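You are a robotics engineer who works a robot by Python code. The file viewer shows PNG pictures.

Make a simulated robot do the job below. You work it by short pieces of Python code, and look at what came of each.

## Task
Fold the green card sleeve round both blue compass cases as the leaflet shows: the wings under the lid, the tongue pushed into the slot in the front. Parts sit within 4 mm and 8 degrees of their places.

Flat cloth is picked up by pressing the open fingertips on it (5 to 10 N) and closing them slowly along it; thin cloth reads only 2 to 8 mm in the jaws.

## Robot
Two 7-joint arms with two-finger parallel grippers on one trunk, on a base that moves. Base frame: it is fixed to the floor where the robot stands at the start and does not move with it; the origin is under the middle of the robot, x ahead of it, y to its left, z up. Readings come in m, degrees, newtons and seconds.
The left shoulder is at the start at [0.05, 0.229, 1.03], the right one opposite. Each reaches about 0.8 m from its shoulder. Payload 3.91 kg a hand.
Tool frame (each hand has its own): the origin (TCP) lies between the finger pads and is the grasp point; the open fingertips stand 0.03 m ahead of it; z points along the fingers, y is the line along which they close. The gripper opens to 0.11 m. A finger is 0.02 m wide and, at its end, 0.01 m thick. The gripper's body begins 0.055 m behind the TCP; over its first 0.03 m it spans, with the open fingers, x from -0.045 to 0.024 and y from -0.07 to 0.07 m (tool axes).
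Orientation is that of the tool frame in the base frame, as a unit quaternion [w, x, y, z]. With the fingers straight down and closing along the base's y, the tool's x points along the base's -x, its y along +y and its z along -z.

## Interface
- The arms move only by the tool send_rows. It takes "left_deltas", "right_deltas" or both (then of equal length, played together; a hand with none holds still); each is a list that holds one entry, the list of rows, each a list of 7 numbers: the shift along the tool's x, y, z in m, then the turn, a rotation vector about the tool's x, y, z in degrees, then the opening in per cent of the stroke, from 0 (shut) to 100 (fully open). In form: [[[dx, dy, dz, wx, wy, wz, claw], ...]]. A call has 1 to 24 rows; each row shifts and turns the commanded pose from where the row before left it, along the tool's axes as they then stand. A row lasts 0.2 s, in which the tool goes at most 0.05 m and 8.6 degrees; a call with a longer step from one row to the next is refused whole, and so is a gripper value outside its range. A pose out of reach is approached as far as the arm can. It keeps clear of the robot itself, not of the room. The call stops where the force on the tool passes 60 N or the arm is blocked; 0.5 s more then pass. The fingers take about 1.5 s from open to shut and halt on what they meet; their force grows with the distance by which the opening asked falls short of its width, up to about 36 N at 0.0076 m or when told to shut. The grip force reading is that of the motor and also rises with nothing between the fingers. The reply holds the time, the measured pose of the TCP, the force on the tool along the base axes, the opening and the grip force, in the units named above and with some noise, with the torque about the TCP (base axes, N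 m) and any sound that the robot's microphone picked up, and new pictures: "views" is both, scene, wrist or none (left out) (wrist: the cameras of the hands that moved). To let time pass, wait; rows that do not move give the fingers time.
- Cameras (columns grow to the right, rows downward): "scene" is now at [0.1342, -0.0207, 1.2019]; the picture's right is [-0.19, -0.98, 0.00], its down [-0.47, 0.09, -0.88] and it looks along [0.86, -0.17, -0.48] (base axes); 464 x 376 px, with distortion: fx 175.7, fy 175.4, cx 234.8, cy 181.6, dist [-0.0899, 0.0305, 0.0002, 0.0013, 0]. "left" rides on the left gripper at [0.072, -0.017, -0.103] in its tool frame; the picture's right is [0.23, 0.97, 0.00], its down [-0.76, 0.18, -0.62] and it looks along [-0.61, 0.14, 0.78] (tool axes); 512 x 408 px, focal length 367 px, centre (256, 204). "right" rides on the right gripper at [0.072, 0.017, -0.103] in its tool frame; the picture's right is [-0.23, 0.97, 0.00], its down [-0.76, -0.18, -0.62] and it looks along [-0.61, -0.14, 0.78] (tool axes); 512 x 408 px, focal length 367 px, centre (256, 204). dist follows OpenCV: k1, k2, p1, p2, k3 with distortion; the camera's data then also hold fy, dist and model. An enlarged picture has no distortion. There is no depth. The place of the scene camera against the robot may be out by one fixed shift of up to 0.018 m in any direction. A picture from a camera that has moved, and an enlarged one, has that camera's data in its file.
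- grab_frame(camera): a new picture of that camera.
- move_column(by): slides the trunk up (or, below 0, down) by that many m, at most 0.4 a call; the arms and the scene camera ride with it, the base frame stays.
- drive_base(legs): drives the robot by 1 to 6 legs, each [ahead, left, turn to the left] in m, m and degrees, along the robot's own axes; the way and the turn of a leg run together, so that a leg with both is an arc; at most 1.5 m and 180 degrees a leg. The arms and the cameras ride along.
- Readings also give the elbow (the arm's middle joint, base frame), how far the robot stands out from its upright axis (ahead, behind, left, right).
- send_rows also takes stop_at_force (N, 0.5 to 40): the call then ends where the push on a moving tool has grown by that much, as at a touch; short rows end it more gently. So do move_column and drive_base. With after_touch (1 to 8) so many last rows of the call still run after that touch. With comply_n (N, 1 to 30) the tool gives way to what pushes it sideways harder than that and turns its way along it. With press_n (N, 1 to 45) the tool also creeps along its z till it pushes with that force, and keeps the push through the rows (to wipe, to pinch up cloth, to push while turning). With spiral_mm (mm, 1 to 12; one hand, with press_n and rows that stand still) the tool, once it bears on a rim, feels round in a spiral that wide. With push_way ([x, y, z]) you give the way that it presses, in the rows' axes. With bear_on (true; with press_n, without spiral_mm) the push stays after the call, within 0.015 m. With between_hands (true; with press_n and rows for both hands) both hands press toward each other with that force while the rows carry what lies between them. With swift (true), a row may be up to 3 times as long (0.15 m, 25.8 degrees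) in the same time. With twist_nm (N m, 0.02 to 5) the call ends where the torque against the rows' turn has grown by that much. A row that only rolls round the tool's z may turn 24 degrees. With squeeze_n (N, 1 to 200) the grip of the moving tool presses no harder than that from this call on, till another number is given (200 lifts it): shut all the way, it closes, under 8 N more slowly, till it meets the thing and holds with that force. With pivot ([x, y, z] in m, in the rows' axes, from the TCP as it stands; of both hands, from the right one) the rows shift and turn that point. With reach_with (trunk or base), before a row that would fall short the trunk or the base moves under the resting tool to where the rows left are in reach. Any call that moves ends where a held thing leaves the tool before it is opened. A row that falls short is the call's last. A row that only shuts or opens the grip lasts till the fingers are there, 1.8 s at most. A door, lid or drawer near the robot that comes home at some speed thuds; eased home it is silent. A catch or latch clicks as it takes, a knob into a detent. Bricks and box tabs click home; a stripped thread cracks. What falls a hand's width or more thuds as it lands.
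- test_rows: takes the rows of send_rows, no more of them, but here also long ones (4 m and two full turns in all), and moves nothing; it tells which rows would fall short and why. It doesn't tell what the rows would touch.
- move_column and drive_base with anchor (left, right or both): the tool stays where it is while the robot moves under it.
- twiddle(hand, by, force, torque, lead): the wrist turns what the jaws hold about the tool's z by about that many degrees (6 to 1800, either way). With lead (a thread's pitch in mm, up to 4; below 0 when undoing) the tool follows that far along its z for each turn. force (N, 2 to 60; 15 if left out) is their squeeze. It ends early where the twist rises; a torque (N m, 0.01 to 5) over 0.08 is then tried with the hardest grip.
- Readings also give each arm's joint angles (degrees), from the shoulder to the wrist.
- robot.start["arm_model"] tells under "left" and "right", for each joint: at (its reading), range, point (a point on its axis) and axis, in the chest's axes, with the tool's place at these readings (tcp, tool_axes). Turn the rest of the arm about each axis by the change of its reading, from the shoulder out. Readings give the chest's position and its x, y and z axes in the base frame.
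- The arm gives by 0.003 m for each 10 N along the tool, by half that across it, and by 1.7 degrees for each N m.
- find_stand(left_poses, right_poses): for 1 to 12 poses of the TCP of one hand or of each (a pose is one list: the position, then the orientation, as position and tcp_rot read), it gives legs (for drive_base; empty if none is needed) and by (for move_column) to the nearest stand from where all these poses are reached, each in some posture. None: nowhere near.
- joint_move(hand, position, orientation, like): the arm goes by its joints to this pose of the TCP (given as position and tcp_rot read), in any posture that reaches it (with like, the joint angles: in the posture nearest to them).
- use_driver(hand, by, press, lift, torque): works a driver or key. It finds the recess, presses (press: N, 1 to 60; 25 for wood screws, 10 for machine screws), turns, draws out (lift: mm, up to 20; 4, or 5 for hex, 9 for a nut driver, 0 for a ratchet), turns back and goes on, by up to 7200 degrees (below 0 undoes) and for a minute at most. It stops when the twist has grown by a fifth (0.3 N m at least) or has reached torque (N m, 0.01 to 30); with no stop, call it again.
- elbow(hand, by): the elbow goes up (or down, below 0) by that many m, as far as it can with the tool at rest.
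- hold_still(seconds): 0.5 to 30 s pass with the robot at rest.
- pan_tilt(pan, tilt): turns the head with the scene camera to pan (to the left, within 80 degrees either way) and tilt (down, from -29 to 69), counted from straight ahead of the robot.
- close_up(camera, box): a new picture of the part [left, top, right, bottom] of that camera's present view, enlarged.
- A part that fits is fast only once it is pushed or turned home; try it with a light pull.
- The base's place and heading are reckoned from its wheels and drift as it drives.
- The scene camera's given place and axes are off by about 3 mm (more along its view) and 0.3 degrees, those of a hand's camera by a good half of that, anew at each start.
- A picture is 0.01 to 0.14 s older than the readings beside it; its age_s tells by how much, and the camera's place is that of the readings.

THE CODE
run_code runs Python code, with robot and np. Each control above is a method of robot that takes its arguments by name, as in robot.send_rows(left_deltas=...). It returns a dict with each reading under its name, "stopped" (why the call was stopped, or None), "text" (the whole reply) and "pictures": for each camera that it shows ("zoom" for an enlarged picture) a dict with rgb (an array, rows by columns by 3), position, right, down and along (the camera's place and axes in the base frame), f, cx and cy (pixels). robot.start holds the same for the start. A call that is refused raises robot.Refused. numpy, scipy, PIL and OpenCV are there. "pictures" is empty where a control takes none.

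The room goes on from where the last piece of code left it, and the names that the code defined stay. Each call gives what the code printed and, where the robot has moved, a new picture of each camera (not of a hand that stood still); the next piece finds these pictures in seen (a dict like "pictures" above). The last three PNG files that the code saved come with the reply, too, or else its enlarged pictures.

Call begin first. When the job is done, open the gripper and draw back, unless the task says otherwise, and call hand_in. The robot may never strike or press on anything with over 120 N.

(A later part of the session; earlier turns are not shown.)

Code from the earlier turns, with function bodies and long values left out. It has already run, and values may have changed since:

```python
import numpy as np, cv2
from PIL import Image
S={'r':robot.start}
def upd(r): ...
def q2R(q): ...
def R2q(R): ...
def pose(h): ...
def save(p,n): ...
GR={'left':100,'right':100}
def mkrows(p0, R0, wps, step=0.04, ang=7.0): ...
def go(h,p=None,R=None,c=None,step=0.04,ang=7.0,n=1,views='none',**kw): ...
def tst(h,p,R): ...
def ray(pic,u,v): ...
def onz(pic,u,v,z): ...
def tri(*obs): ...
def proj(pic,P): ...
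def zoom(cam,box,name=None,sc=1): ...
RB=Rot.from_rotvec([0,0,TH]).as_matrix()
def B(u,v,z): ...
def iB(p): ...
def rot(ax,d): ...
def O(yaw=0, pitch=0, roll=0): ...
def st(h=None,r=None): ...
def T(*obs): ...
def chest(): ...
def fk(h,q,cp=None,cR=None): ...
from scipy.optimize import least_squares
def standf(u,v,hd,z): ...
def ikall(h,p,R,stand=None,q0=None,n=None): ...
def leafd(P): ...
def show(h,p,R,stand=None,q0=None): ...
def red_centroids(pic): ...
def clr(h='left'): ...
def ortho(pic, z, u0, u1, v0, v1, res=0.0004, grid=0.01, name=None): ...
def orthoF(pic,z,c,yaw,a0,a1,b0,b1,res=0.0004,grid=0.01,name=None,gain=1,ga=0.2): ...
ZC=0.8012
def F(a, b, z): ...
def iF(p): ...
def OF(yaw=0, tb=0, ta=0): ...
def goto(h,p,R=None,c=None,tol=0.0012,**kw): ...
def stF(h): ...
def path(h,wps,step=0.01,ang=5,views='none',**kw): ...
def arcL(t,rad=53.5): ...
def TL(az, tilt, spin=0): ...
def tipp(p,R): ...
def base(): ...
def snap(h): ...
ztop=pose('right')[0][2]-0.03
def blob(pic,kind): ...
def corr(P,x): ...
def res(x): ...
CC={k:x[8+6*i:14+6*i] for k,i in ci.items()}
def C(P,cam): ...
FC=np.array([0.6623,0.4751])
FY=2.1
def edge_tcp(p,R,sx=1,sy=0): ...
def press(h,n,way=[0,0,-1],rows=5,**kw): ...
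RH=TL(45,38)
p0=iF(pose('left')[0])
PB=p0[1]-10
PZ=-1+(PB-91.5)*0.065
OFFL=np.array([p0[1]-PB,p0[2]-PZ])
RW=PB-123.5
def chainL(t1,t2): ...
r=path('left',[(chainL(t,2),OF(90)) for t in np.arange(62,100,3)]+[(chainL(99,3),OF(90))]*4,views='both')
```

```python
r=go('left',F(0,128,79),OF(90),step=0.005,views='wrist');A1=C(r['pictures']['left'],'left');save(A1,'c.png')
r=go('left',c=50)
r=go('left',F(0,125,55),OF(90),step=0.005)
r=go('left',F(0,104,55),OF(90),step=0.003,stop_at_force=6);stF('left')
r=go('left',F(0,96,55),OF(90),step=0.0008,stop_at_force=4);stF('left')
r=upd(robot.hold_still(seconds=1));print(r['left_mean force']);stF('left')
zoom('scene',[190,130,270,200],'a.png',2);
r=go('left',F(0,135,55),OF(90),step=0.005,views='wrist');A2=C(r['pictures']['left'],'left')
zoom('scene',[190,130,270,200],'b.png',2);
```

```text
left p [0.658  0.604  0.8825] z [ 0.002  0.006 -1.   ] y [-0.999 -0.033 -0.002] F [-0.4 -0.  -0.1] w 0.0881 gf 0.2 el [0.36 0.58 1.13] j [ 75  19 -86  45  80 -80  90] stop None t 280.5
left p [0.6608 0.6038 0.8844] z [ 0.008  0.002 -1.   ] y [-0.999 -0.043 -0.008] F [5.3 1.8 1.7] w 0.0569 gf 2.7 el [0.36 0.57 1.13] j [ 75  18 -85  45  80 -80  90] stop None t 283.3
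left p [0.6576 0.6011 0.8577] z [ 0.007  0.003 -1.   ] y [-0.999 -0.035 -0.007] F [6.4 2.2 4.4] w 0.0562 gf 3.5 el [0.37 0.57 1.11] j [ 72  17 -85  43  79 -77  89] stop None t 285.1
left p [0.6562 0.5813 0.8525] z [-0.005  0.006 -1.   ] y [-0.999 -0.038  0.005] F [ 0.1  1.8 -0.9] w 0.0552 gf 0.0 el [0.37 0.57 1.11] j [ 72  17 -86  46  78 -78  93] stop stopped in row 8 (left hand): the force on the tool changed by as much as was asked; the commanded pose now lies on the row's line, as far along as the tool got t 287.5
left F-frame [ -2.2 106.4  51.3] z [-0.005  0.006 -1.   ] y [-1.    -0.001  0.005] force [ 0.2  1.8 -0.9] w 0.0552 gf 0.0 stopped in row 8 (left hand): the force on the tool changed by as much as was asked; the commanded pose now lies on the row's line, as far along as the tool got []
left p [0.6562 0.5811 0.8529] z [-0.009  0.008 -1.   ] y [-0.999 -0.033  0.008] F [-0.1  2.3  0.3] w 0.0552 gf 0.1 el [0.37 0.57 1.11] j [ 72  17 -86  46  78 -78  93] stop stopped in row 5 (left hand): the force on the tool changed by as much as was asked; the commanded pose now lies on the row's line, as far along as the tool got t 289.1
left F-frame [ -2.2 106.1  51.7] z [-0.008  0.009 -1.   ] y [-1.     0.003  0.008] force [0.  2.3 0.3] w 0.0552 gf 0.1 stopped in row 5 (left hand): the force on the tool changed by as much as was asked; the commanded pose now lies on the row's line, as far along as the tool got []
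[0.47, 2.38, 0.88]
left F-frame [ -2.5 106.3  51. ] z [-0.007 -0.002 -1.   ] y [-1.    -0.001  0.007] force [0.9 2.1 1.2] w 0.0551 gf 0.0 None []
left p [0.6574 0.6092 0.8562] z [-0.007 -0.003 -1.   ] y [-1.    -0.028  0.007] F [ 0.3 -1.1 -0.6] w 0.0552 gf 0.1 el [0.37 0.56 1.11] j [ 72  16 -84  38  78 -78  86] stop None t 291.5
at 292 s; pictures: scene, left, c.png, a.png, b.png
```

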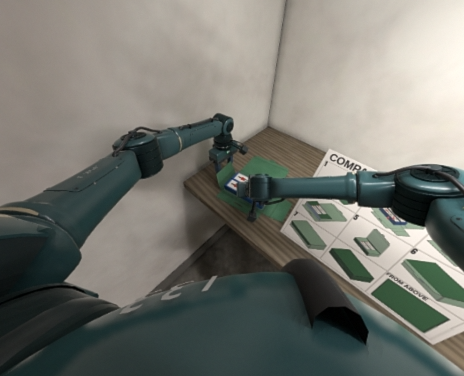

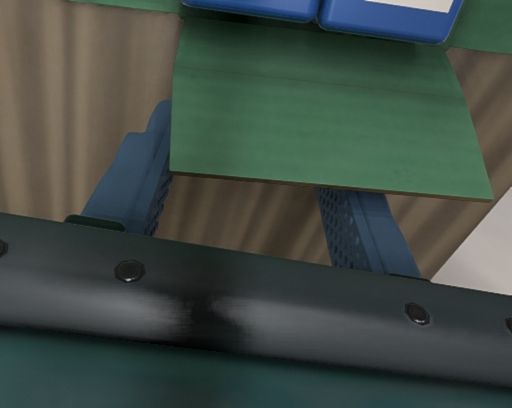

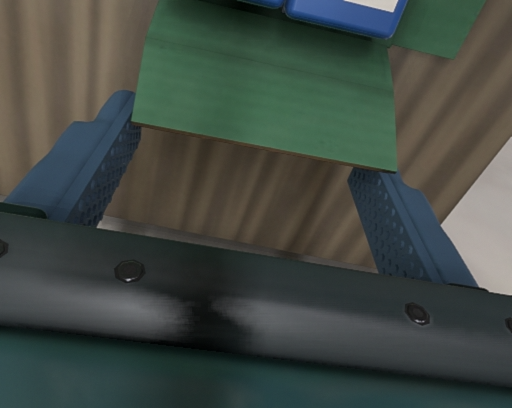

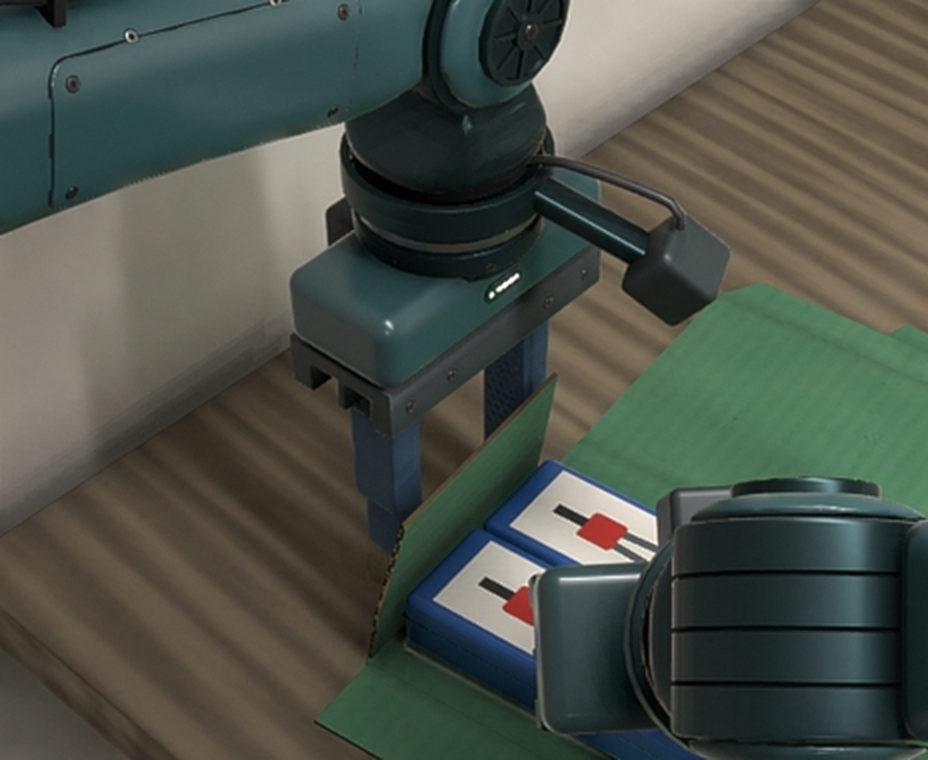

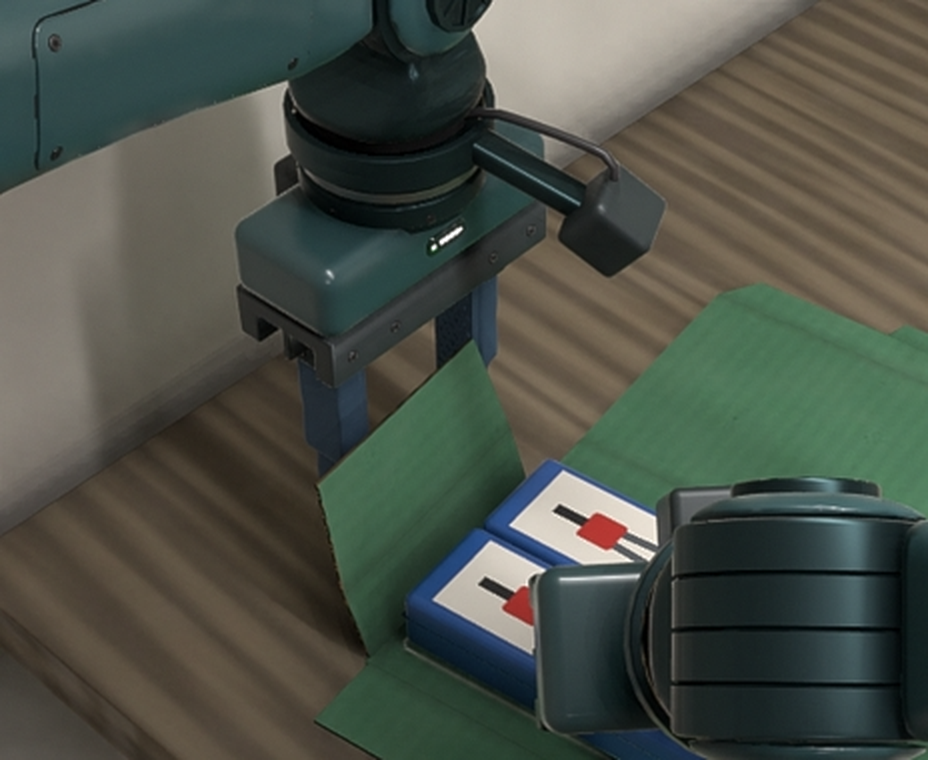

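```python
r=go('left',F(0,160,62),OF(90),step=0.008)
r=go('left',F(0,155,130),OF(90),step=0.015,views='wrist');A3=C(r['pictures']['left'],'left')
p,R=pose('right')
r=go('right',p+[0,0,0.03],R,step=0.008)
r=go('right',B(0.58,0.37,0.95),O(30),c=100);clr('right')
r=go('left',F(0,130,150),OF(45));clr()
r=go('left',B(0.62,0.52,0.99),O(-5));clr()
A4=C(snap('left'),'left')
Zs=zoom('scene',[200,145,300,225],'b.png',2)
a=orthoF(A4,ZC,FC,FY,-0.12,0.1,-0.19,0.19,0.0004,gain=1.5)
b=orthoF(A4,ztop,FC,FY,-0.12,0.1,-0.19,0.19,0.0004,gain=1)
Image.fromarray(np.vstack([a,b])).save('a.png')
```

```text
left p [0.657  0.6351 0.8656] z [ 0.001  0.002 -1.   ] y [-0.999 -0.036 -0.001] F [-0.3 -0.2  0.6] w 0.0552 gf 0.1 el [0.37 0.56 1.12] j [ 73  16 -83  34  79 -78  82] stop None t 292.7
left p [0.6566 0.6317 0.9288] z [ 0.003  0.005 -1.   ] y [-0.999 -0.038 -0.004] F [0.1 0.3 1.4] w 0.0552 gf 0.0 el [0.36 0.59 1.14] j [ 78  20 -81  44  78 -85  87] stop None t 294.2
right p [0.6374 0.4515 0.8815] z [ 0.422  0.454 -0.785] y [-0.731  0.683  0.002] F [-0.2 -0.5  0.7] w 0.0 gf 28.5 el [0.64 0.1  1.15] j [  81    5 -111   85 -140   57  -95] stop None t 295.5
right p [0.5817 0.3707 0.9503] z [ 0.  0. -1.] y [-0.5    0.866  0.   ] F [ 0.4 -0.2 -1.4] w 0.11 gf 0.0 el [0.65 0.08 1.19] j [  87   10  -98   89  -92   81 -102] stop None t 297.1
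leaf clearance 0.152 max v 0.369
left p [0.6587 0.6032 0.9513] z [-0.001  0.002 -1.   ] y [-0.734  0.679  0.002] F [-0.   0.3  0.1] w 0.0552 gf 0.1 el [0.36 0.59 1.15] j [ 79  21 -80  52  78 -89  48] stop None t 299.6
leaf clearance 0.323 max v 0.605
left p [0.6187 0.5208 0.989 ] z [-0.002  0.002 -1.   ] y [0.085 0.996 0.002] F [-0.7 -0.5 -0.2] w 0.0552 gf 0.1 el [0.34 0.61 1.17] j [ 82  28 -82  79  82 -93  16] stop None t 301.6
leaf clearance 0.27 max v 0.613
at 302 s; pictures: scene, right, left, b.png, a.png
```

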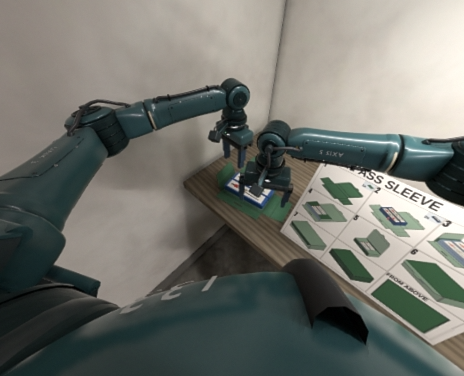

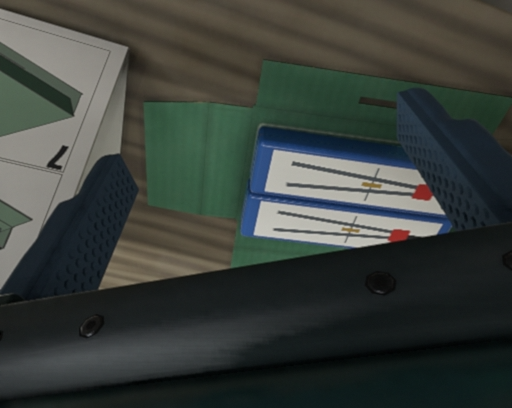

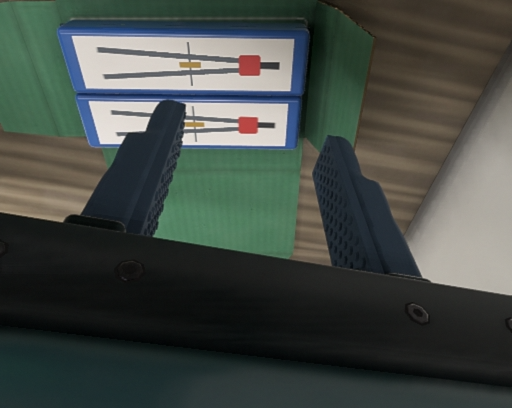

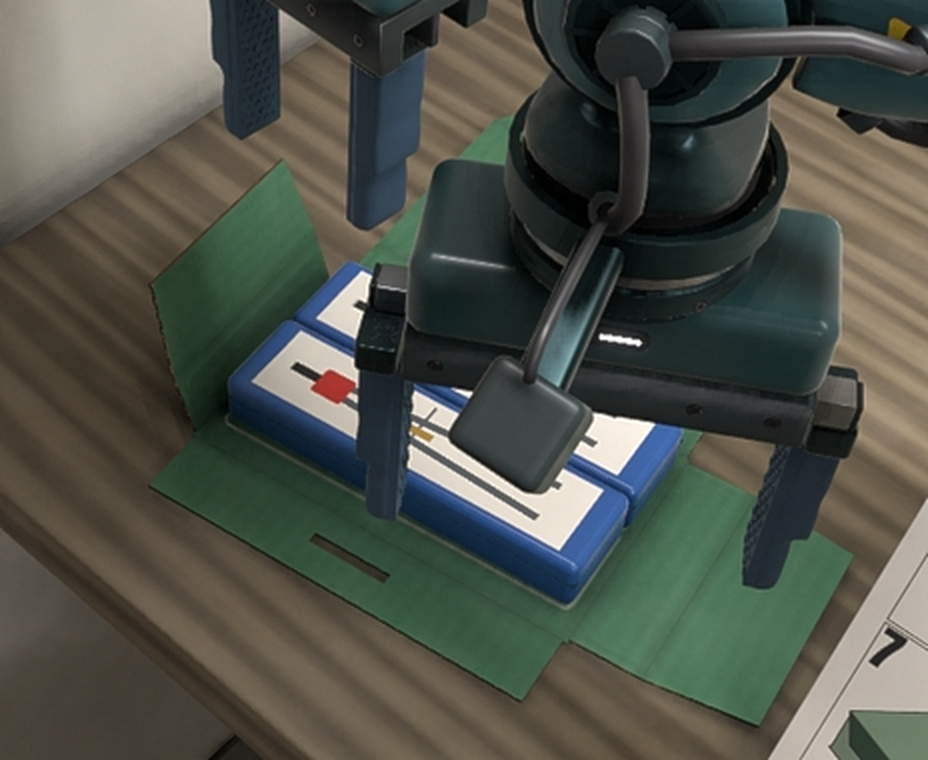

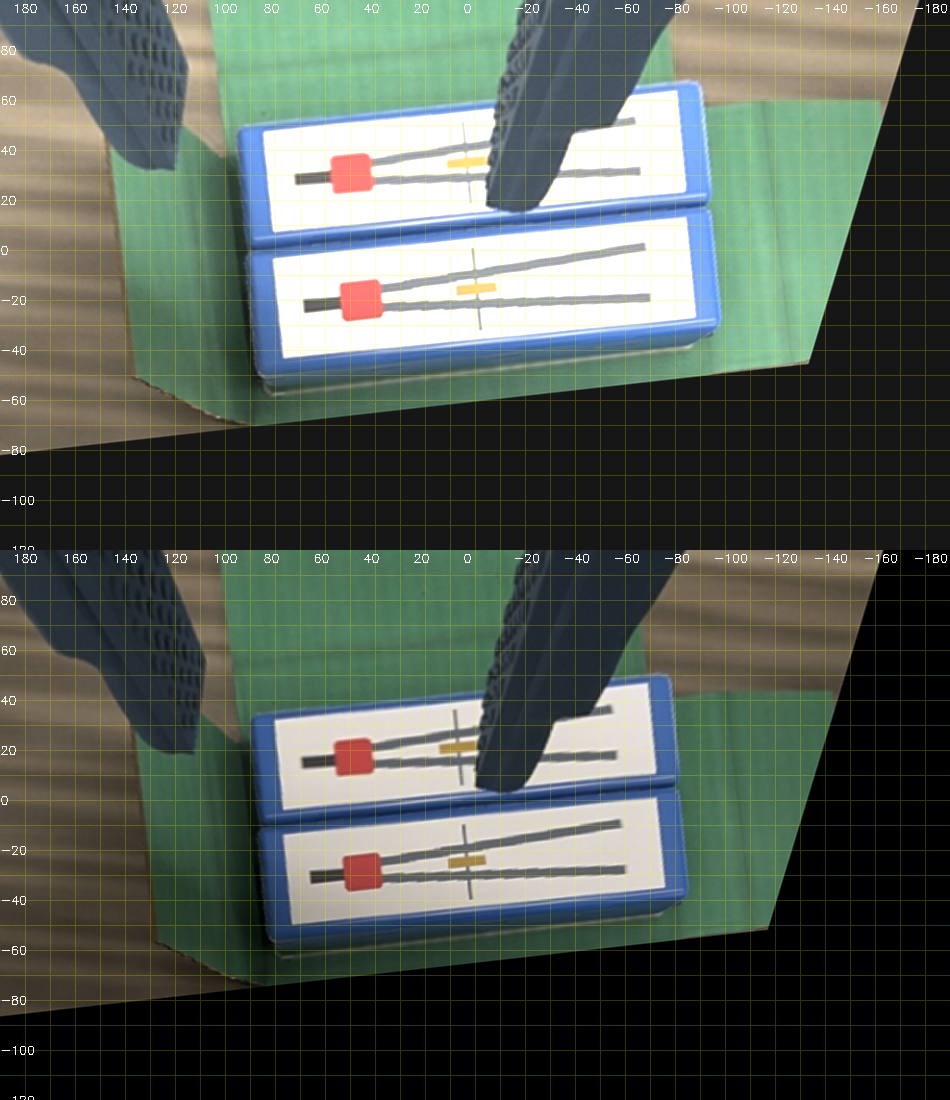

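```python
r=go('right',B(0.55,0.30,0.99),O(30));clr('right')
r=go('left',B(0.585,0.50,0.98),O(-5),c=100);clr()
A5=C(snap('left'),'left');A6=C(snap('right'),'right')
Zs=zoom('scene',[205,150,295,222],'b.png',2)
ANG=dict(sl=60,wl=5,sr=0,wr=0,f=0,bk=0,lid=0,lip=0,tg=0)
def model(A,z0=-1):
    M={};c=np.cos;s=np.sin;rd=np.radians
    M['floor']=[(-54.5,-91.5,z0),(-54.5,91.5,z0),(54.5,91.5,z0),(54.5,-91.5,z0)]
    for sg,k1,k2,n in ((1,'sl','wl','L'),(-1,'sr','wr','R')):
        t1=rd(A[k1]);t2=t1+rd(A[k2]);b1=91.5+32*c(t1);z1=z0+32*s(t1);b2=b1+46*c(t2);z2=z1+46*s(t2)
        M['side'+n]=[(-53,sg*91.5,z0),(-53,sg*b1,z1),(53,sg*b1,z1),(53,sg*91.5,z0)]
        M['wing'+n]=[(-53,sg*b1,z1),(-47,sg*b2,z2),(47,sg*b2,z2),(53,sg*b1,z1)]
    t=rd(A['f']);f=lambda d,b:(-54.5-d*c(t),b,z0+d*s(t))
    M['front']=[f(0,-90),f(33,-90),f(33,90),f(0,90)];M['slot']=[f(13,-18.5),f(18,-18.5),f(18,18.5),f(13,18.5)]
    a,z,t=54.5,z0,0
    for k,L_,w0,w1 in (('bk',34.5,90,90),('lid',112,90,90),('lip',18,90,78),('tg',11.5,15,11.5)):
        t+=rd(A[k]);a2=a+L_*c(t);z2=z+L_*s(t)
        M[k]=[(a,-w0,z),(a2,-w1,z2),(a2,w1,z2),(a,w0,z)];a,z=a2,z2
    return {k:np.array(v,float) for k,v in M.items()}
def FF(P,fc=None,fy=None):
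    fc=FC if fc is None else fc;fy=FY if fy is None else fy
    return (np.asarray(P,float)/1000@rot('z',fy).T+np.array([fc[0],fc[1],ZC]))@RB.T
def overlay(pic,name,A=None,sc=2,cases=True):
    im=cv2.resize(pic['rgb'],None,fx=sc,fy=sc,interpolation=cv2.INTER_CUBIC)
    M=model(A or ANG)
    if cases:
        for i,a in enumerate((-18.3,27.3)): M['c%d'%i]=np.array([(a-22.8,-85,27.5),(a-22.8,85,27.5),(a+22.8,85,27.5),(a+22.8,-85,27.5)])
    for k,v in M.items():
        W=FF(v)
        if ((W-pic['position'])@pic['along']).min()<0.01: continue
        px=(proj(pic,W)*sc-0.5)*16
        cv2.polylines(im,[px.round().astype(np.int32)],True,(255,255,0) if k[0]!='c' else (255,0,255),1,cv2.LINE_AA,4)
    if name: Image.fromarray(im).save(name)
    return im
def big(pic,name,sc=2,gain=1):
    im=cv2.resize(pic['rgb'],None,fx=sc,fy=sc,interpolation=cv2.INTER_CUBIC)
    im=np.clip(im.astype(float)*gain,0,255).astype(np.uint8)
    Image.fromarray(im).save(name)
big(A5,'a.png');big(A6,'c.png',gain=1.5)
```

```text
right p [0.5496 0.2986 0.9889] z [ 0.007 -0.001 -1.   ] y [-0.502  0.865 -0.005] F [-0.3 -0.  -0.4] w 0.11 gf 0.1 el [0.67 0.03 1.21] j [ 92  21 -96 110 -91  84 -92] stop None t 303.1
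leaf clearance 0.168 max v 0.299
left p [0.5853 0.5017 0.9809] z [ 0.001  0.004 -1.   ] y [0.085 0.996 0.004] F [ 0.3 -0.3 -0.8] w 0.107 gf 1.2 el [0.31 0.63 1.16] j [ 80  32 -82  90  81 -93  24] stop None t 303.9
leaf clearance 0.268 max v 0.627
at 305 s; pictures: scene, right, left, b.png, a.png, c.png
```

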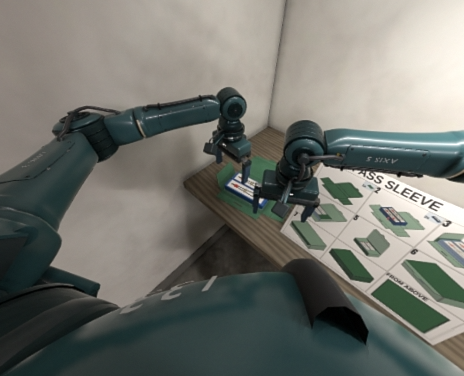

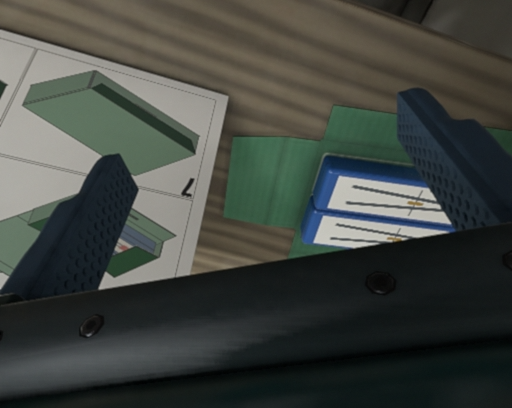

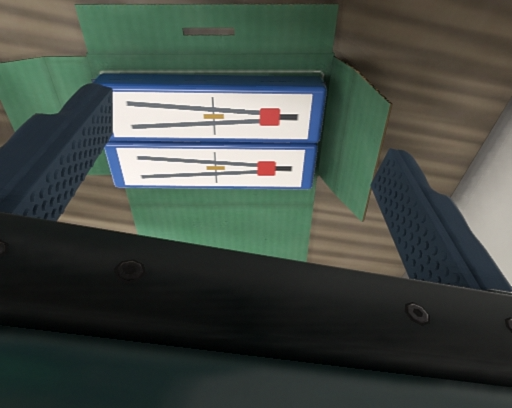

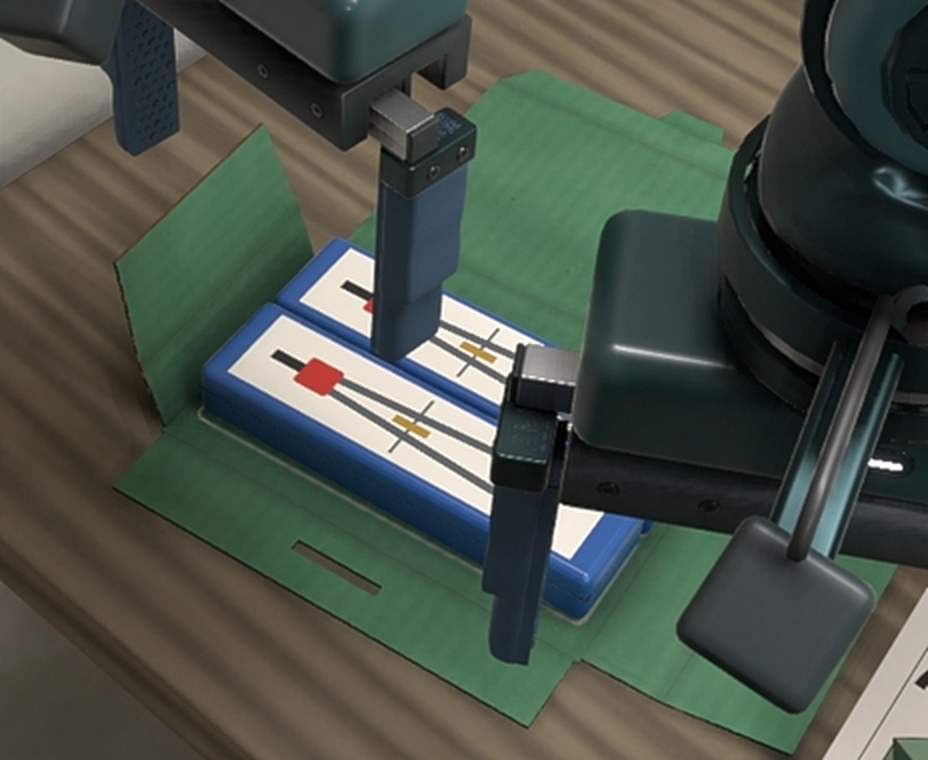

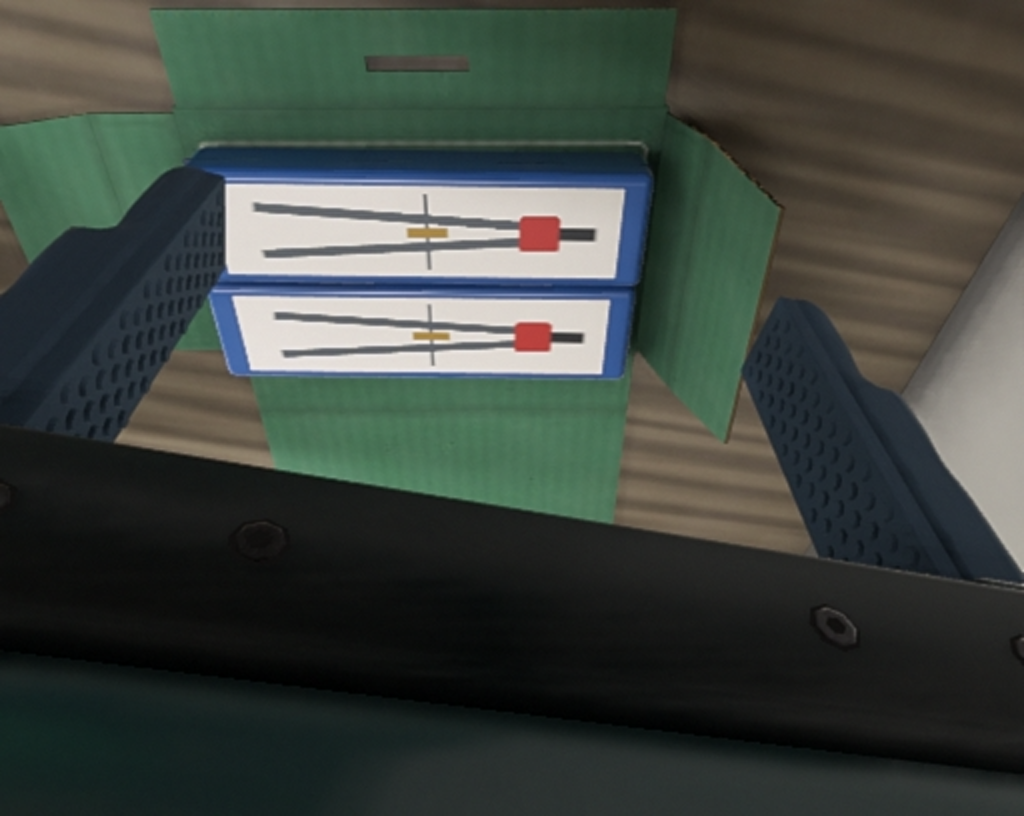

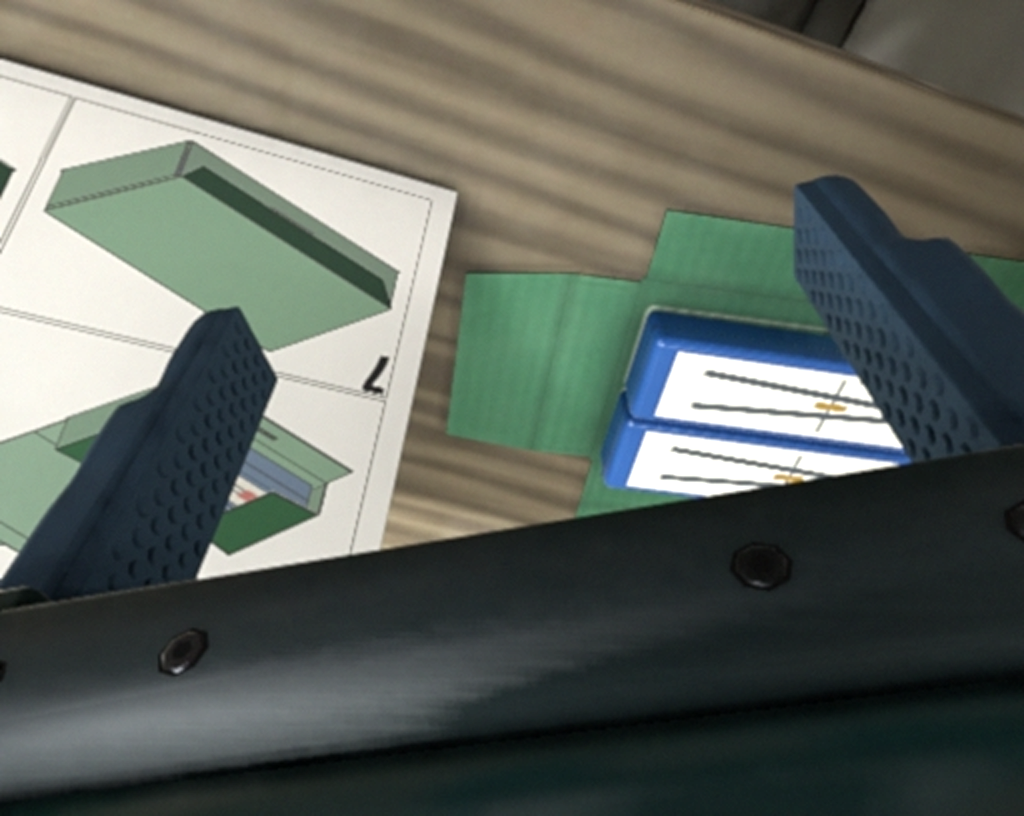

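```python
def fit(obs,keys,pose_free=True,sc=2,scene_free=False,apply=True):
    # obs: (pic,cam,panel,idx,u,v) ; pic uncorrected if cam given
    global FC,FY
    def un(x):
        A=dict(ANG);A.update({k:x[3+i] for i,k in enumerate(keys)})
        return A
    def f(x):
        A=un(x);M=model(A);o=[]
        for pic,cam,k,i,u,v in obs:
            if cam: pic=corr(pic,x[-6:] if (cam=='scene' and scene_free) else CC[cam])
            Pm=M[k][i] if isinstance(k,str) else np.array(k,float)
            W=FF(Pm,x[:2]/1000,x[2]); d=(W-pic['position'])@pic['along']
            o+=list((proj(pic,W)[0]-np.array([u,v])/sc)*d/pic['f']*1000/0.5)
        w=0.01 if pose_free else 100
        o+=list((x[:3]-x0[:3])*w)+list((x[3:3+len(keys)]-x0[3:3+len(keys)])*0.01)
        if scene_free: o+=list(x[-6:-3]/0.012)+list(x[-3:]/np.radians(0.3))
        return np.array(o)
    x0=np.r_[FC*1000,FY,[ANG[k] for k in keys]]
    if scene_free: x0=np.r_[x0,CC['scene']]
    s=least_squares(f,x0,x_scale='jac');x=s.x
    print('FC',x[:2].round(1),'FY',x[2].round(2),{k:round(float(x[3+i]),1) for i,k in enumerate(keys)},'res mm',(f(x)[:2*len(obs)]*0.5).round(1))
    if apply:
        FC=x[:2]/1000;FY=x[2];ANG.update(un(x))
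        if scene_free: CC['scene']=x[-6:];print(CC['scene'][:3]*1000,np.degrees(CC['scene'][3:]))
def marks(pic,cam=None):
    P=C(pic,cam) if cam else pic
    for k in ('red','gold'): print(k,[iF(onz(P,*c,ztop))[:2].round(1).tolist() for c in blob(P,k)])
fit([(A5,None,'front',1,151,10),(A5,None,'front',2,677,9),(A5,None,'slot',1,364,56),(A5,None,'slot',3,470,71),(A5,None,'wingL',1,780,208),(A5,None,'wingL',2,726,441),(A5,None,'wingL',0,716,143),
(A6,None,'front',1,667,210),(A6,None,'wingR',1,467,274),(A6,None,'wingR',2,447,434),
(Zs,'scene','front',2,114,487),(Zs,'scene','front',1,528,725),(Zs,'scene','wingR',1,793,753),(Zs,'scene','wingL',1,116,263),(Zs,'scene','wingL',2,262,123),(Zs,'scene','slot',2,291,546),(Zs,'scene','lip',2,538,70),(Zs,'scene','tg',2,680,112)],['sl','wl'],scene_free=True)
marks(A5);marks(Zs,'scene')
overlay(C(Zs,'scene'),'a.png');overlay(A5,'b.png');
```

```text
FC [654.2 479.3] FY 8.93 {'sl': 68.4, 'wl': 8.1} res mm [ 1.6  0.8 -0.6 -0.1  1.2  0.6  0.4  0.3  0.3 -0.1 -0.   0.7 -0.1 -1.7
 -0.6  0.  -1.1 -1.  -0.8 -1.   0.2  0.3 -0.1 -0.2 -0.1  0.4 -0.2 -0.4
  0.6 -0.4  0.2  0.7  0.5  0.6 -1.2 -0.9]
[-2.08398643  1.78474516 -1.78128524] [ 0.21550535 -0.53001144 -0.38380516]
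red [[-17.4, 43.4], [28.5, 41.5]]
gold [[-18.1, 1.4], [27.7, -0.7]]
red [[-18.2, 43.3], [23.7, 47.3]]
gold [[-19.1, 1.2], [26.7, -0.7]]
at 305 s; pictures: a.png, b.png
```

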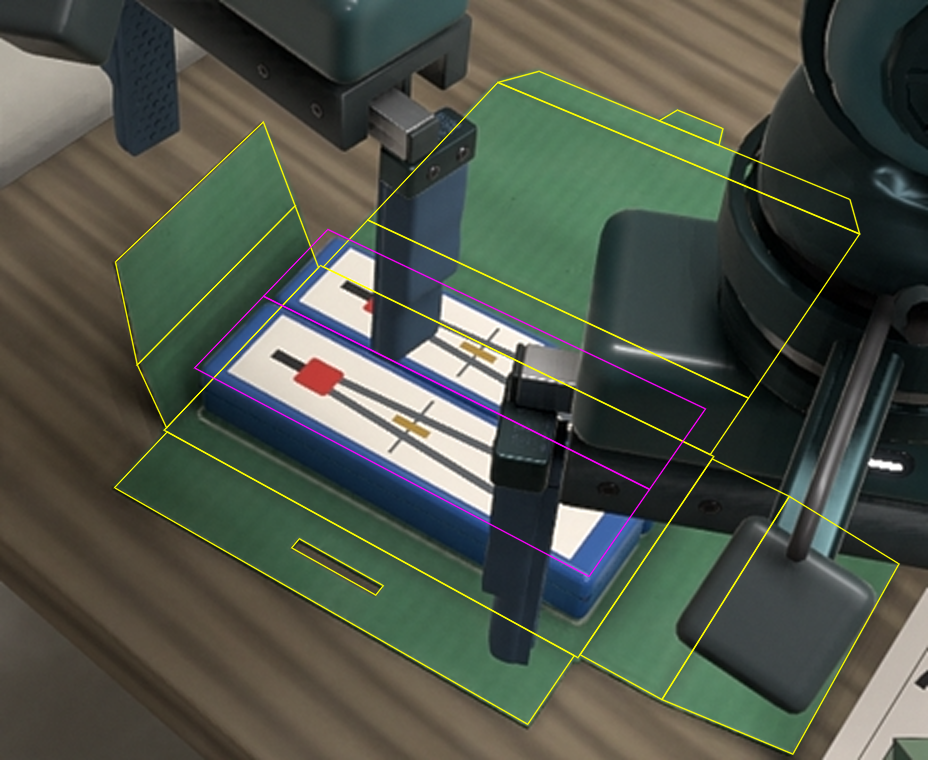

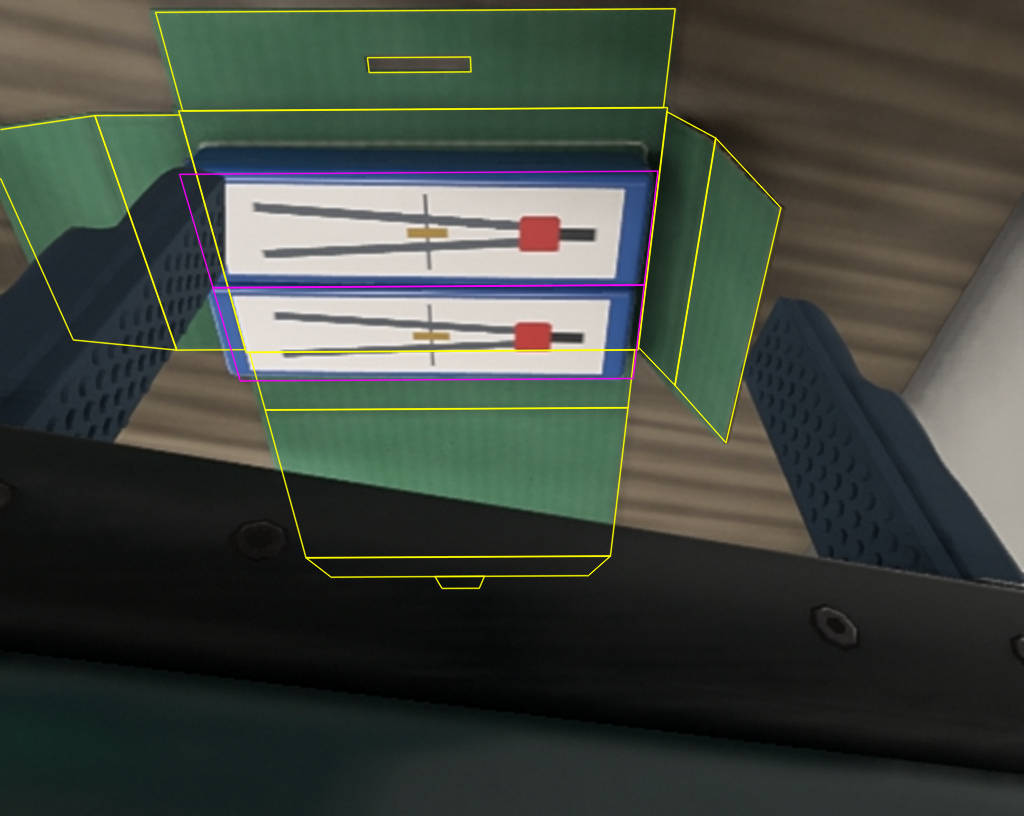

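```python
def pred(h,p,R):
    q=S['r'][h+'_joint angles'];o=ikall(h,p,R)
    print('pred',[(j,iB(P[3]).round(2).tolist(),round(float(leafd(P)),2),int(qq[3])) for j,qq,P in o if j in(-115,-100,-85,-70)])
RL=TL(0,25)
pred('left',edge_tcp(F(125,0,0),RL),RL)
pred('left',edge_tcp(F(125,0,0),RL)+B(-0.087,0.01,0),RL)
r=go('left',edge_tcp(F(110,0,110),RL),RL,c=85);clr()
r=go('left',edge_tcp(F(125,0,20),RL),RL,step=0.02);clr()
r=go('left',edge_tcp(F(125,0,5),RL),RL,step=0.005,stop_at_force=3)
r=go('left',edge_tcp(F(125,0,-4),RL),RL,step=0.001,stop_at_force=3,views='wrist');stF('left')
```

```text
pred [(-115, [0.42, 0.5, 1.13], 0.19, 35), (-100, [0.41, 0.5, 1.11], 0.19, 35), (-85, [0.41, 0.5, 1.09], 0.19, 35), (-70, [0.4, 0.49, 1.07], 0.19, 35)]
pred [(-115, [0.36, 0.59, 1.15], 0.21, 71), (-100, [0.34, 0.59, 1.11], 0.21, 71), (-85, [0.33, 0.58, 1.08], 0.21, 71), (-70, [0.32, 0.57, 1.04], 0.21, 71)]
left p [0.7592 0.4927 0.9452] z [ 0.417  0.061 -0.907] y [-0.154  0.988 -0.004] F [-0.8  0.5 -0.3] w 0.0949 gf 0.0 el [0.39 0.55 1.13] j [ 76  12 -81  59  64 -65  29] stop None t 306.3
leaf clearance 0.197 max v 0.55
left p [0.7729 0.4992 0.8515] z [ 0.417  0.062 -0.907] y [-0.158  0.987 -0.005] F [ 0.   0.5 -0.1] w 0.0943 gf 0.0 el [0.4  0.51 1.09] j [ 69   4 -83  40  64 -54  21] stop None t 307.6
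leaf clearance 0.196 max v 0.514
left p [0.7753 0.5003 0.8373] z [ 0.422  0.075 -0.904] y [-0.156  0.988  0.009] F [ 0.9  0.8 -0.3] w 0.0943 gf 0.0 el [0.41 0.5  1.09] j [ 68   2 -83  36  64 -52  19] stop None t 308.6
left p [0.7759 0.4965 0.8343] z [ 0.414  0.067 -0.908] y [-0.155  0.988  0.002] F [-0.1 -0.8 -0.2] w 0.0945 gf 0.0 el [0.41 0.5  1.09] j [ 68   2 -83  35  64 -52  18] stop stopped in row 8 (left hand): the force on the tool changed by as much as was asked; the commanded pose now lies on the row's line, as far along as the tool got t 310.7
left F-frame [122.9  -1.9  33.1] z [ 0.419  0.002 -0.908] y [0.    1.    0.002] force [-0.2 -0.7 -0.2] w 0.0945 gf 0.0 stopped in row 8 (left hand): the force on the tool changed by as much as was asked; the commanded pose now lies on the row's line, as far along as the tool got []
at 311 s; pictures: scene, left
```

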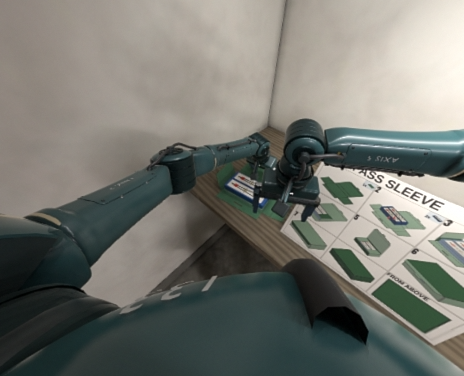

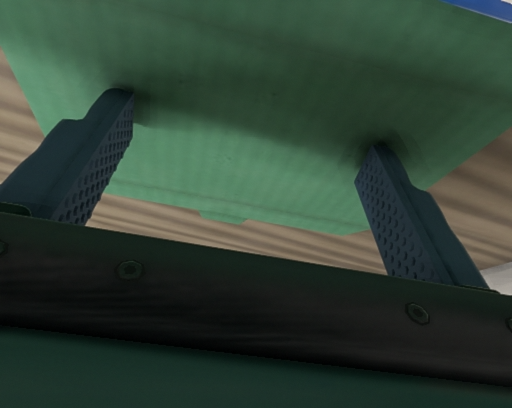

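```python
def drag(h,fc,fy,n=5,N=20):
    global FC,FY
    p,R=pose(h);pf=iF(p);W=[]
    for t in np.linspace(0,1,N+1)[1:]:
        c=FC+(np.array(fc)-FC)*t;y=FY+(fy-FY)*t
        W.append((FF(pf,c,y),rot('z',y-FY)@R,GR[h]))
    rows=[[0,0,0,0,0,0,GR[h]]]*3+mkrows(p,R,W,0.02,5)
    r=upd(robot.send_rows(**{h+'_deltas':[rows[:24]]},press_n=n,push_way=[float(x) for x in R.T@np.array([0,0,-1.])],views='none'))
    FC=np.array(fc,float);FY=fy;stF(h);return r
r=drag('left',(0.568,0.505),0.0)
p,R=pose('left')
r=go('left',p+[0,0,0.03],R,step=0.01)
r=go('left',B(0.64,0.505,0.97),O(0,10),c=100);clr()
r=go('left',B(0.545,0.50,0.99),O(-5,-8));clr()
A5=C(snap('left'),'left');overlay(A5,'a.png');marks(A5)
```

```text
left F-frame [123.4  -0.6  31.4] z [ 0.426 -0.002 -0.905] y [ 0.002  1.    -0.002] force [ 3.5 -0.7  6.8] w 0.0943 gf 0.0 None []
left p [0.6904 0.5057 0.8601] z [ 0.42  -0.002 -0.908] y [ 0.004  1.    -0.   ] F [ 0.3  0.5 -0.2] w 0.0943 gf 0.1 el [0.33 0.59 1.09] j [ 66  25 -83  74  60 -58  24] stop None t 316.7
left p [0.6382 0.5049 0.9704] z [ 0.18  -0.001 -0.984] y [0.003 1.    0.   ] F [-0.9 -0.7 -0.5] w 0.1101 gf 0.1 el [0.33 0.61 1.15] j [ 78  29 -80  84  74 -83  25] stop None t 318.0
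leaf clearance 0.253 max v 0.615
left p [0.546  0.5002 0.9911] z [-0.144  0.014 -0.989] y [0.084 0.996 0.002] F [-0.3 -0.4 -0.1] w 0.1101 gf 0.0 el [0.31 0.63 1.16] j [  80   34  -82   94   86 -101   26] stop None t 319.3
leaf clearance 0.279 max v 0.629
red [[-3.5, 29.1], [42.6, 31.2]]
gold [[-0.7, -13.0], [45.3, -11.0]]
at 320 s; pictures: scene, left, a.png
```

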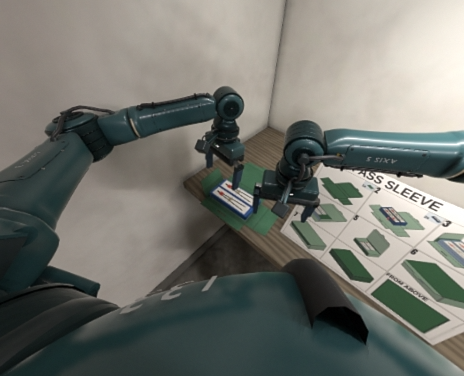

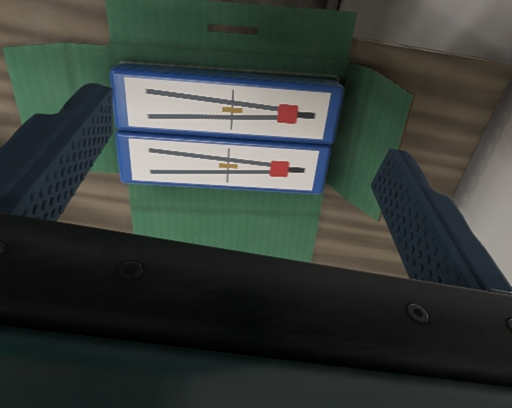

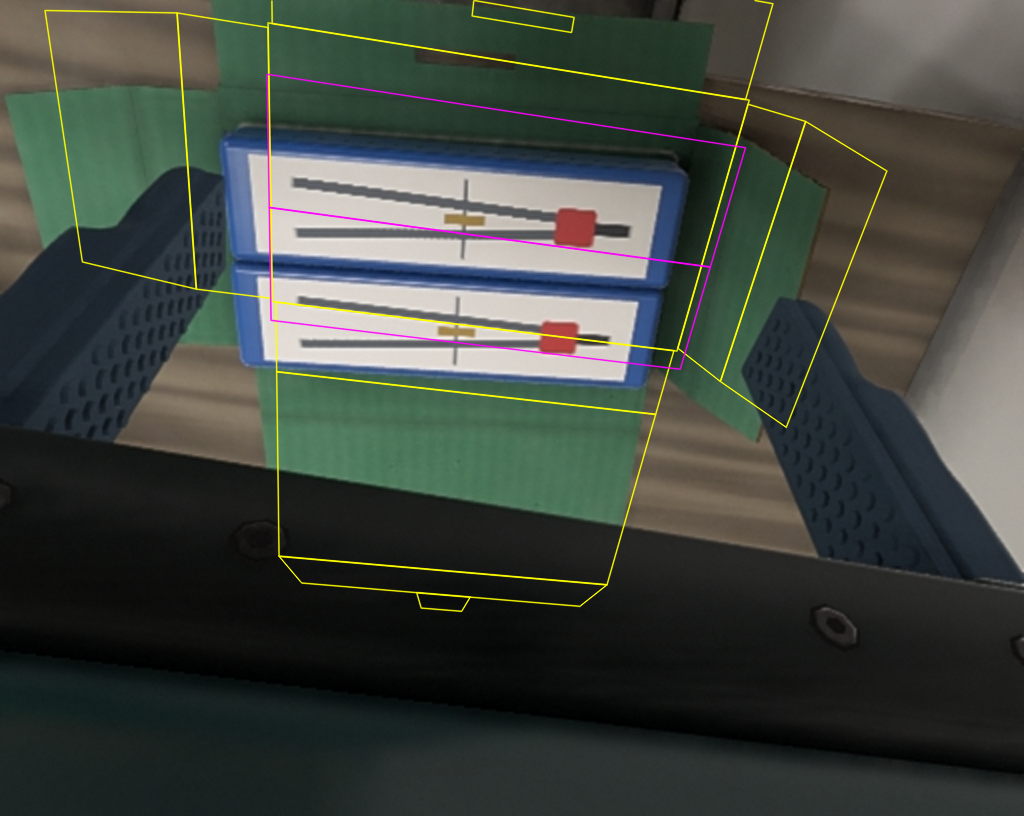

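```python
fit([(A5,None,'front',2,713,24),(A5,None,'slot',1,415,47),(A5,None,'slot',3,514,69),(A5,None,'wingL',1,828,188),(A5,None,'wingL',2,757,440),(A5,None,'wingR',1,6,96),(A5,None,'wingR',0,132,86),(A5,None,'sideL',0,698,126)],['sl','wl'])
marks(A5);overlay(A5,'a.png')
print('edge',iB(onz(A5,400,45,0.799)),iB(onz(A5,505,62,0.799)),'wall',iB(onz(A5,456,190,0.799)),iB(onz(A5,510,72,0.799)))
```

```text
FC [584.9 491. ] FY 4.53 {'sl': 62.2, 'wl': 15.6} res mm [-1.2  0.3  0.   0.4 -0.2  0.4 -0.1  0.   0.1  0.   1.6 -0.8  0.6 -0.3
 -0.9 -1. ]
red [[-16.9, 44.6], [29.2, 43.0]]
gold [[-17.5, 2.3], [28.6, 0.7]]
edge [0.50721331 0.61554497 0.799     ] [0.50711821 0.70441371 0.799     ] wall [0.62313907 0.71399383 0.799     ] [0.51375012 0.71232411 0.799     ]
at 320 s; pictures: a.png
```

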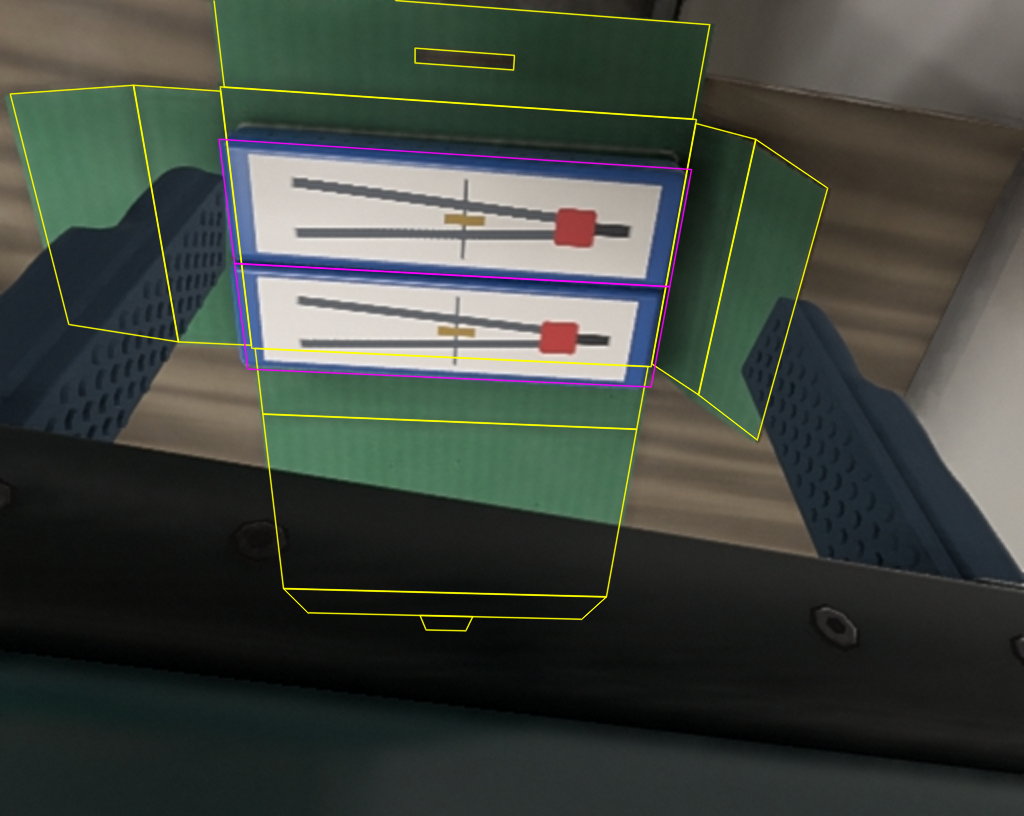

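```python
RHL=TL(-30,35)
RW_=OF(-90,-10)
poses={'Lhold':('left',edge_tcp(F(-19,0,27.5),RHL),RHL),
'Rwing':('right',edge_tcp(F(0,-147,-2),RW_),RW_),
'Rwing2':('right',edge_tcp(F(0,-60,35),RW_),RW_),
'Rhold':('right',edge_tcp(F(-19,-15,27.5),TL(45,38)),TL(45,38)),
'Lwing':('left',F(0,130,70),OF(90)),
'Ltongue':('left',F(225,0,28),TL(0,0)),
'Lfront':('left',F(-100,0,10),TL(0,80)),
'Rfront':('right',F(-100,0,10),TL(45,80)),
}
for s in [(0.213,0.145,28.5,1.205),(0.19,0.11,28.5,1.205),(0.19,0.12,38,1.18),(0.17,0.10,33,1.15)]:
    stn=standf(*s);print(s)
    for k,(h,p,R) in poses.items():
        o=ikall(h,p,R,stn,q0=[70,50,-100,80,100,-60,0] if h=='left' else [70,20,-100,80,-120,60,0])
        m=[x for x in o if x[0]==-100]
        print('  ',k,len(o),'maxelv',round(max([iB(x[2][3])[1] for x in o],default=0),3),'leaf',round(min([leafd(x[2]) for x in o],default=0),2),m[0][1].round().astype(int) if m else None)
```

```text
(0.213, 0.145, 28.5, 1.205)
   Lhold 9 maxelv 0.667 leaf 0.3 [  70   51 -100  105   65  -34    8]
   Rwing 7 maxelv 0.172 leaf 0.1 [  72    8 -100   77 -104   84    7]
   Rwing2 7 maxelv 0.216 leaf 0.14 [  76   -9 -100   55  -97   86    0]
   Rhold 5 maxelv 0.216 leaf 0.13 [  66    2 -100   87 -152   68 -100]
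   Lwing 9 maxelv 0.642 leaf 0.35 [  80   37 -100   73   87  -72  103]
   Ltongue 0 maxelv 0 leaf 0 None
   Lfront 9 maxelv 0.644 leaf 0.32 [  34   53 -100  105  107   53  -52]
   Rfront 0 maxelv 0 leaf 0 None
(0.19, 0.11, 28.5, 1.205)
   Lhold 9 maxelv 0.63 leaf 0.3 [  71   50 -100   96   77  -33   -5]
   Rwing 7 maxelv 0.151 leaf 0.12 [  72    1 -100   63 -102   83    0]
   Rwing2 5 maxelv 0.181 leaf 0.18 [  75  -21 -100   30  -95   85  -13]
   Rhold 4 maxelv 0.153 leaf 0.16 [  67   -3 -100   76 -148   63 -104]
   Lwing 9 maxelv 0.593 leaf 0.35 [  80   32 -100   58   91  -72   93]
   Ltongue 0 maxelv 0 leaf 0 None
   Lfront 9 maxelv 0.614 leaf 0.32 [  39   53 -100  100  107   49  -46]
   Rfront 0 maxelv 0 leaf 0 None
(0.19, 0.12, 38, 1.18)
   Lhold 9 maxelv 0.618 leaf 0.3 [  76   36 -100   91   83  -37   -9]
   Rwing 7 maxelv 0.167 leaf 0.09 [  76   18 -100   81 -100   84   10]
   Rwing2 8 maxelv 0.214 leaf 0.13 [  81    1 -100   59  -93   86    3]
   Rhold 5 maxelv 0.213 leaf 0.11 [  72   11 -100   91 -148   69  -96]
   Lwing 9 maxelv 0.564 leaf 0.35 [  82   15 -100   45   93  -76   87]
   Ltongue 0 maxelv 0 leaf 0 None
   Lfront 9 maxelv 0.612 leaf 0.32 [  44   46 -100  101  111   41  -53]
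   Rfront 0 maxelv 0 leaf 0 None
(0.17, 0.1, 33, 1.15)
   Lhold 9 maxelv 0.612 leaf 0.3 [  80   42 -100   92   88  -39  -11]
   Rwing 7 maxelv 0.144 leaf 0.11 [  80    8 -100   69  -95   86    1]
   Rwing2 8 maxelv 0.193 leaf 0.16 [  83  -12 -100   39  -89   89  -10]
   Rhold 6 maxelv 0.18 leaf 0.14 [  77    3 -100   82 -140   65 -103]
   Lwing 9 maxelv 0.555 leaf 0.35 [  85   20 -100   44   95  -78   86]
   Ltongue 0 maxelv 0 leaf 0 None
   Lfront 8 maxelv 0.611 leaf 0.32 [  48   53 -100  106  117   42  -54]
   Rfront 0 maxelv 0 leaf 0 None
at 320 s; pictures: none, as the robot has not moved
```

```python
d=rot('z',-28.5)@np.array([-0.018,-0.025,0])
r=upd(robot.drive_base(legs=[[float(d[0]),float(d[1]),0],[0,0,6.5]]));print(r['stopped']);base()
r=upd(robot.move_column(by=-0.02));base();st()
r=go('left',B(0.545,0.49,0.98),O(-5,-8));clr()
A5=C(snap('left'),'left');overlay(A5,'a.png');marks(A5)
r=upd(robot.pan_tilt(pan=11,tilt=48))
```

```text
None
base [0.196 0.115] 35.0 chest z 1.2056 out [0.537, 0.295, 0.452, 0.374]
base [0.196 0.115] 35.0 chest z 1.1871 out [0.537, 0.295, 0.452, 0.374]
left p [0.4848 0.511  0.9715] z [-0.146 -0.002 -0.989] y [-0.028  1.     0.002] F [ 1.1 -0.1  0.1] w 0.1101 gf 0.1 el [0.23 0.61 1.14] j [  80   34  -82   94   86 -101   26] stop None t 322.3
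right p [0.511  0.3116 0.9705] z [ 0.005 -0.002 -1.   ] y [-0.596  0.803 -0.005] F [-0.3  0.4  0.6] w 0.11 gf 0.1 el [0.66 0.05 1.19] j [ 91  20 -97 110 -91  84 -92] stop None t 322.3
left p [0.5465 0.4882 0.9809] z [-0.142  0.007 -0.99 ] y [ 0.084  0.996 -0.005] F [0.1 0.6 0. ] w 0.1101 gf 0.0 el [0.29 0.58 1.15] j [  82   22  -82   80   85 -102   17] stop None t 323.1
leaf clearance 0.269 max v 0.58
red [[-16.4, 44.8], [29.4, 43.1]]
gold [[-16.9, 3.0], [28.8, 0.8]]
at 325 s; pictures: scene, right, left, a.png
```

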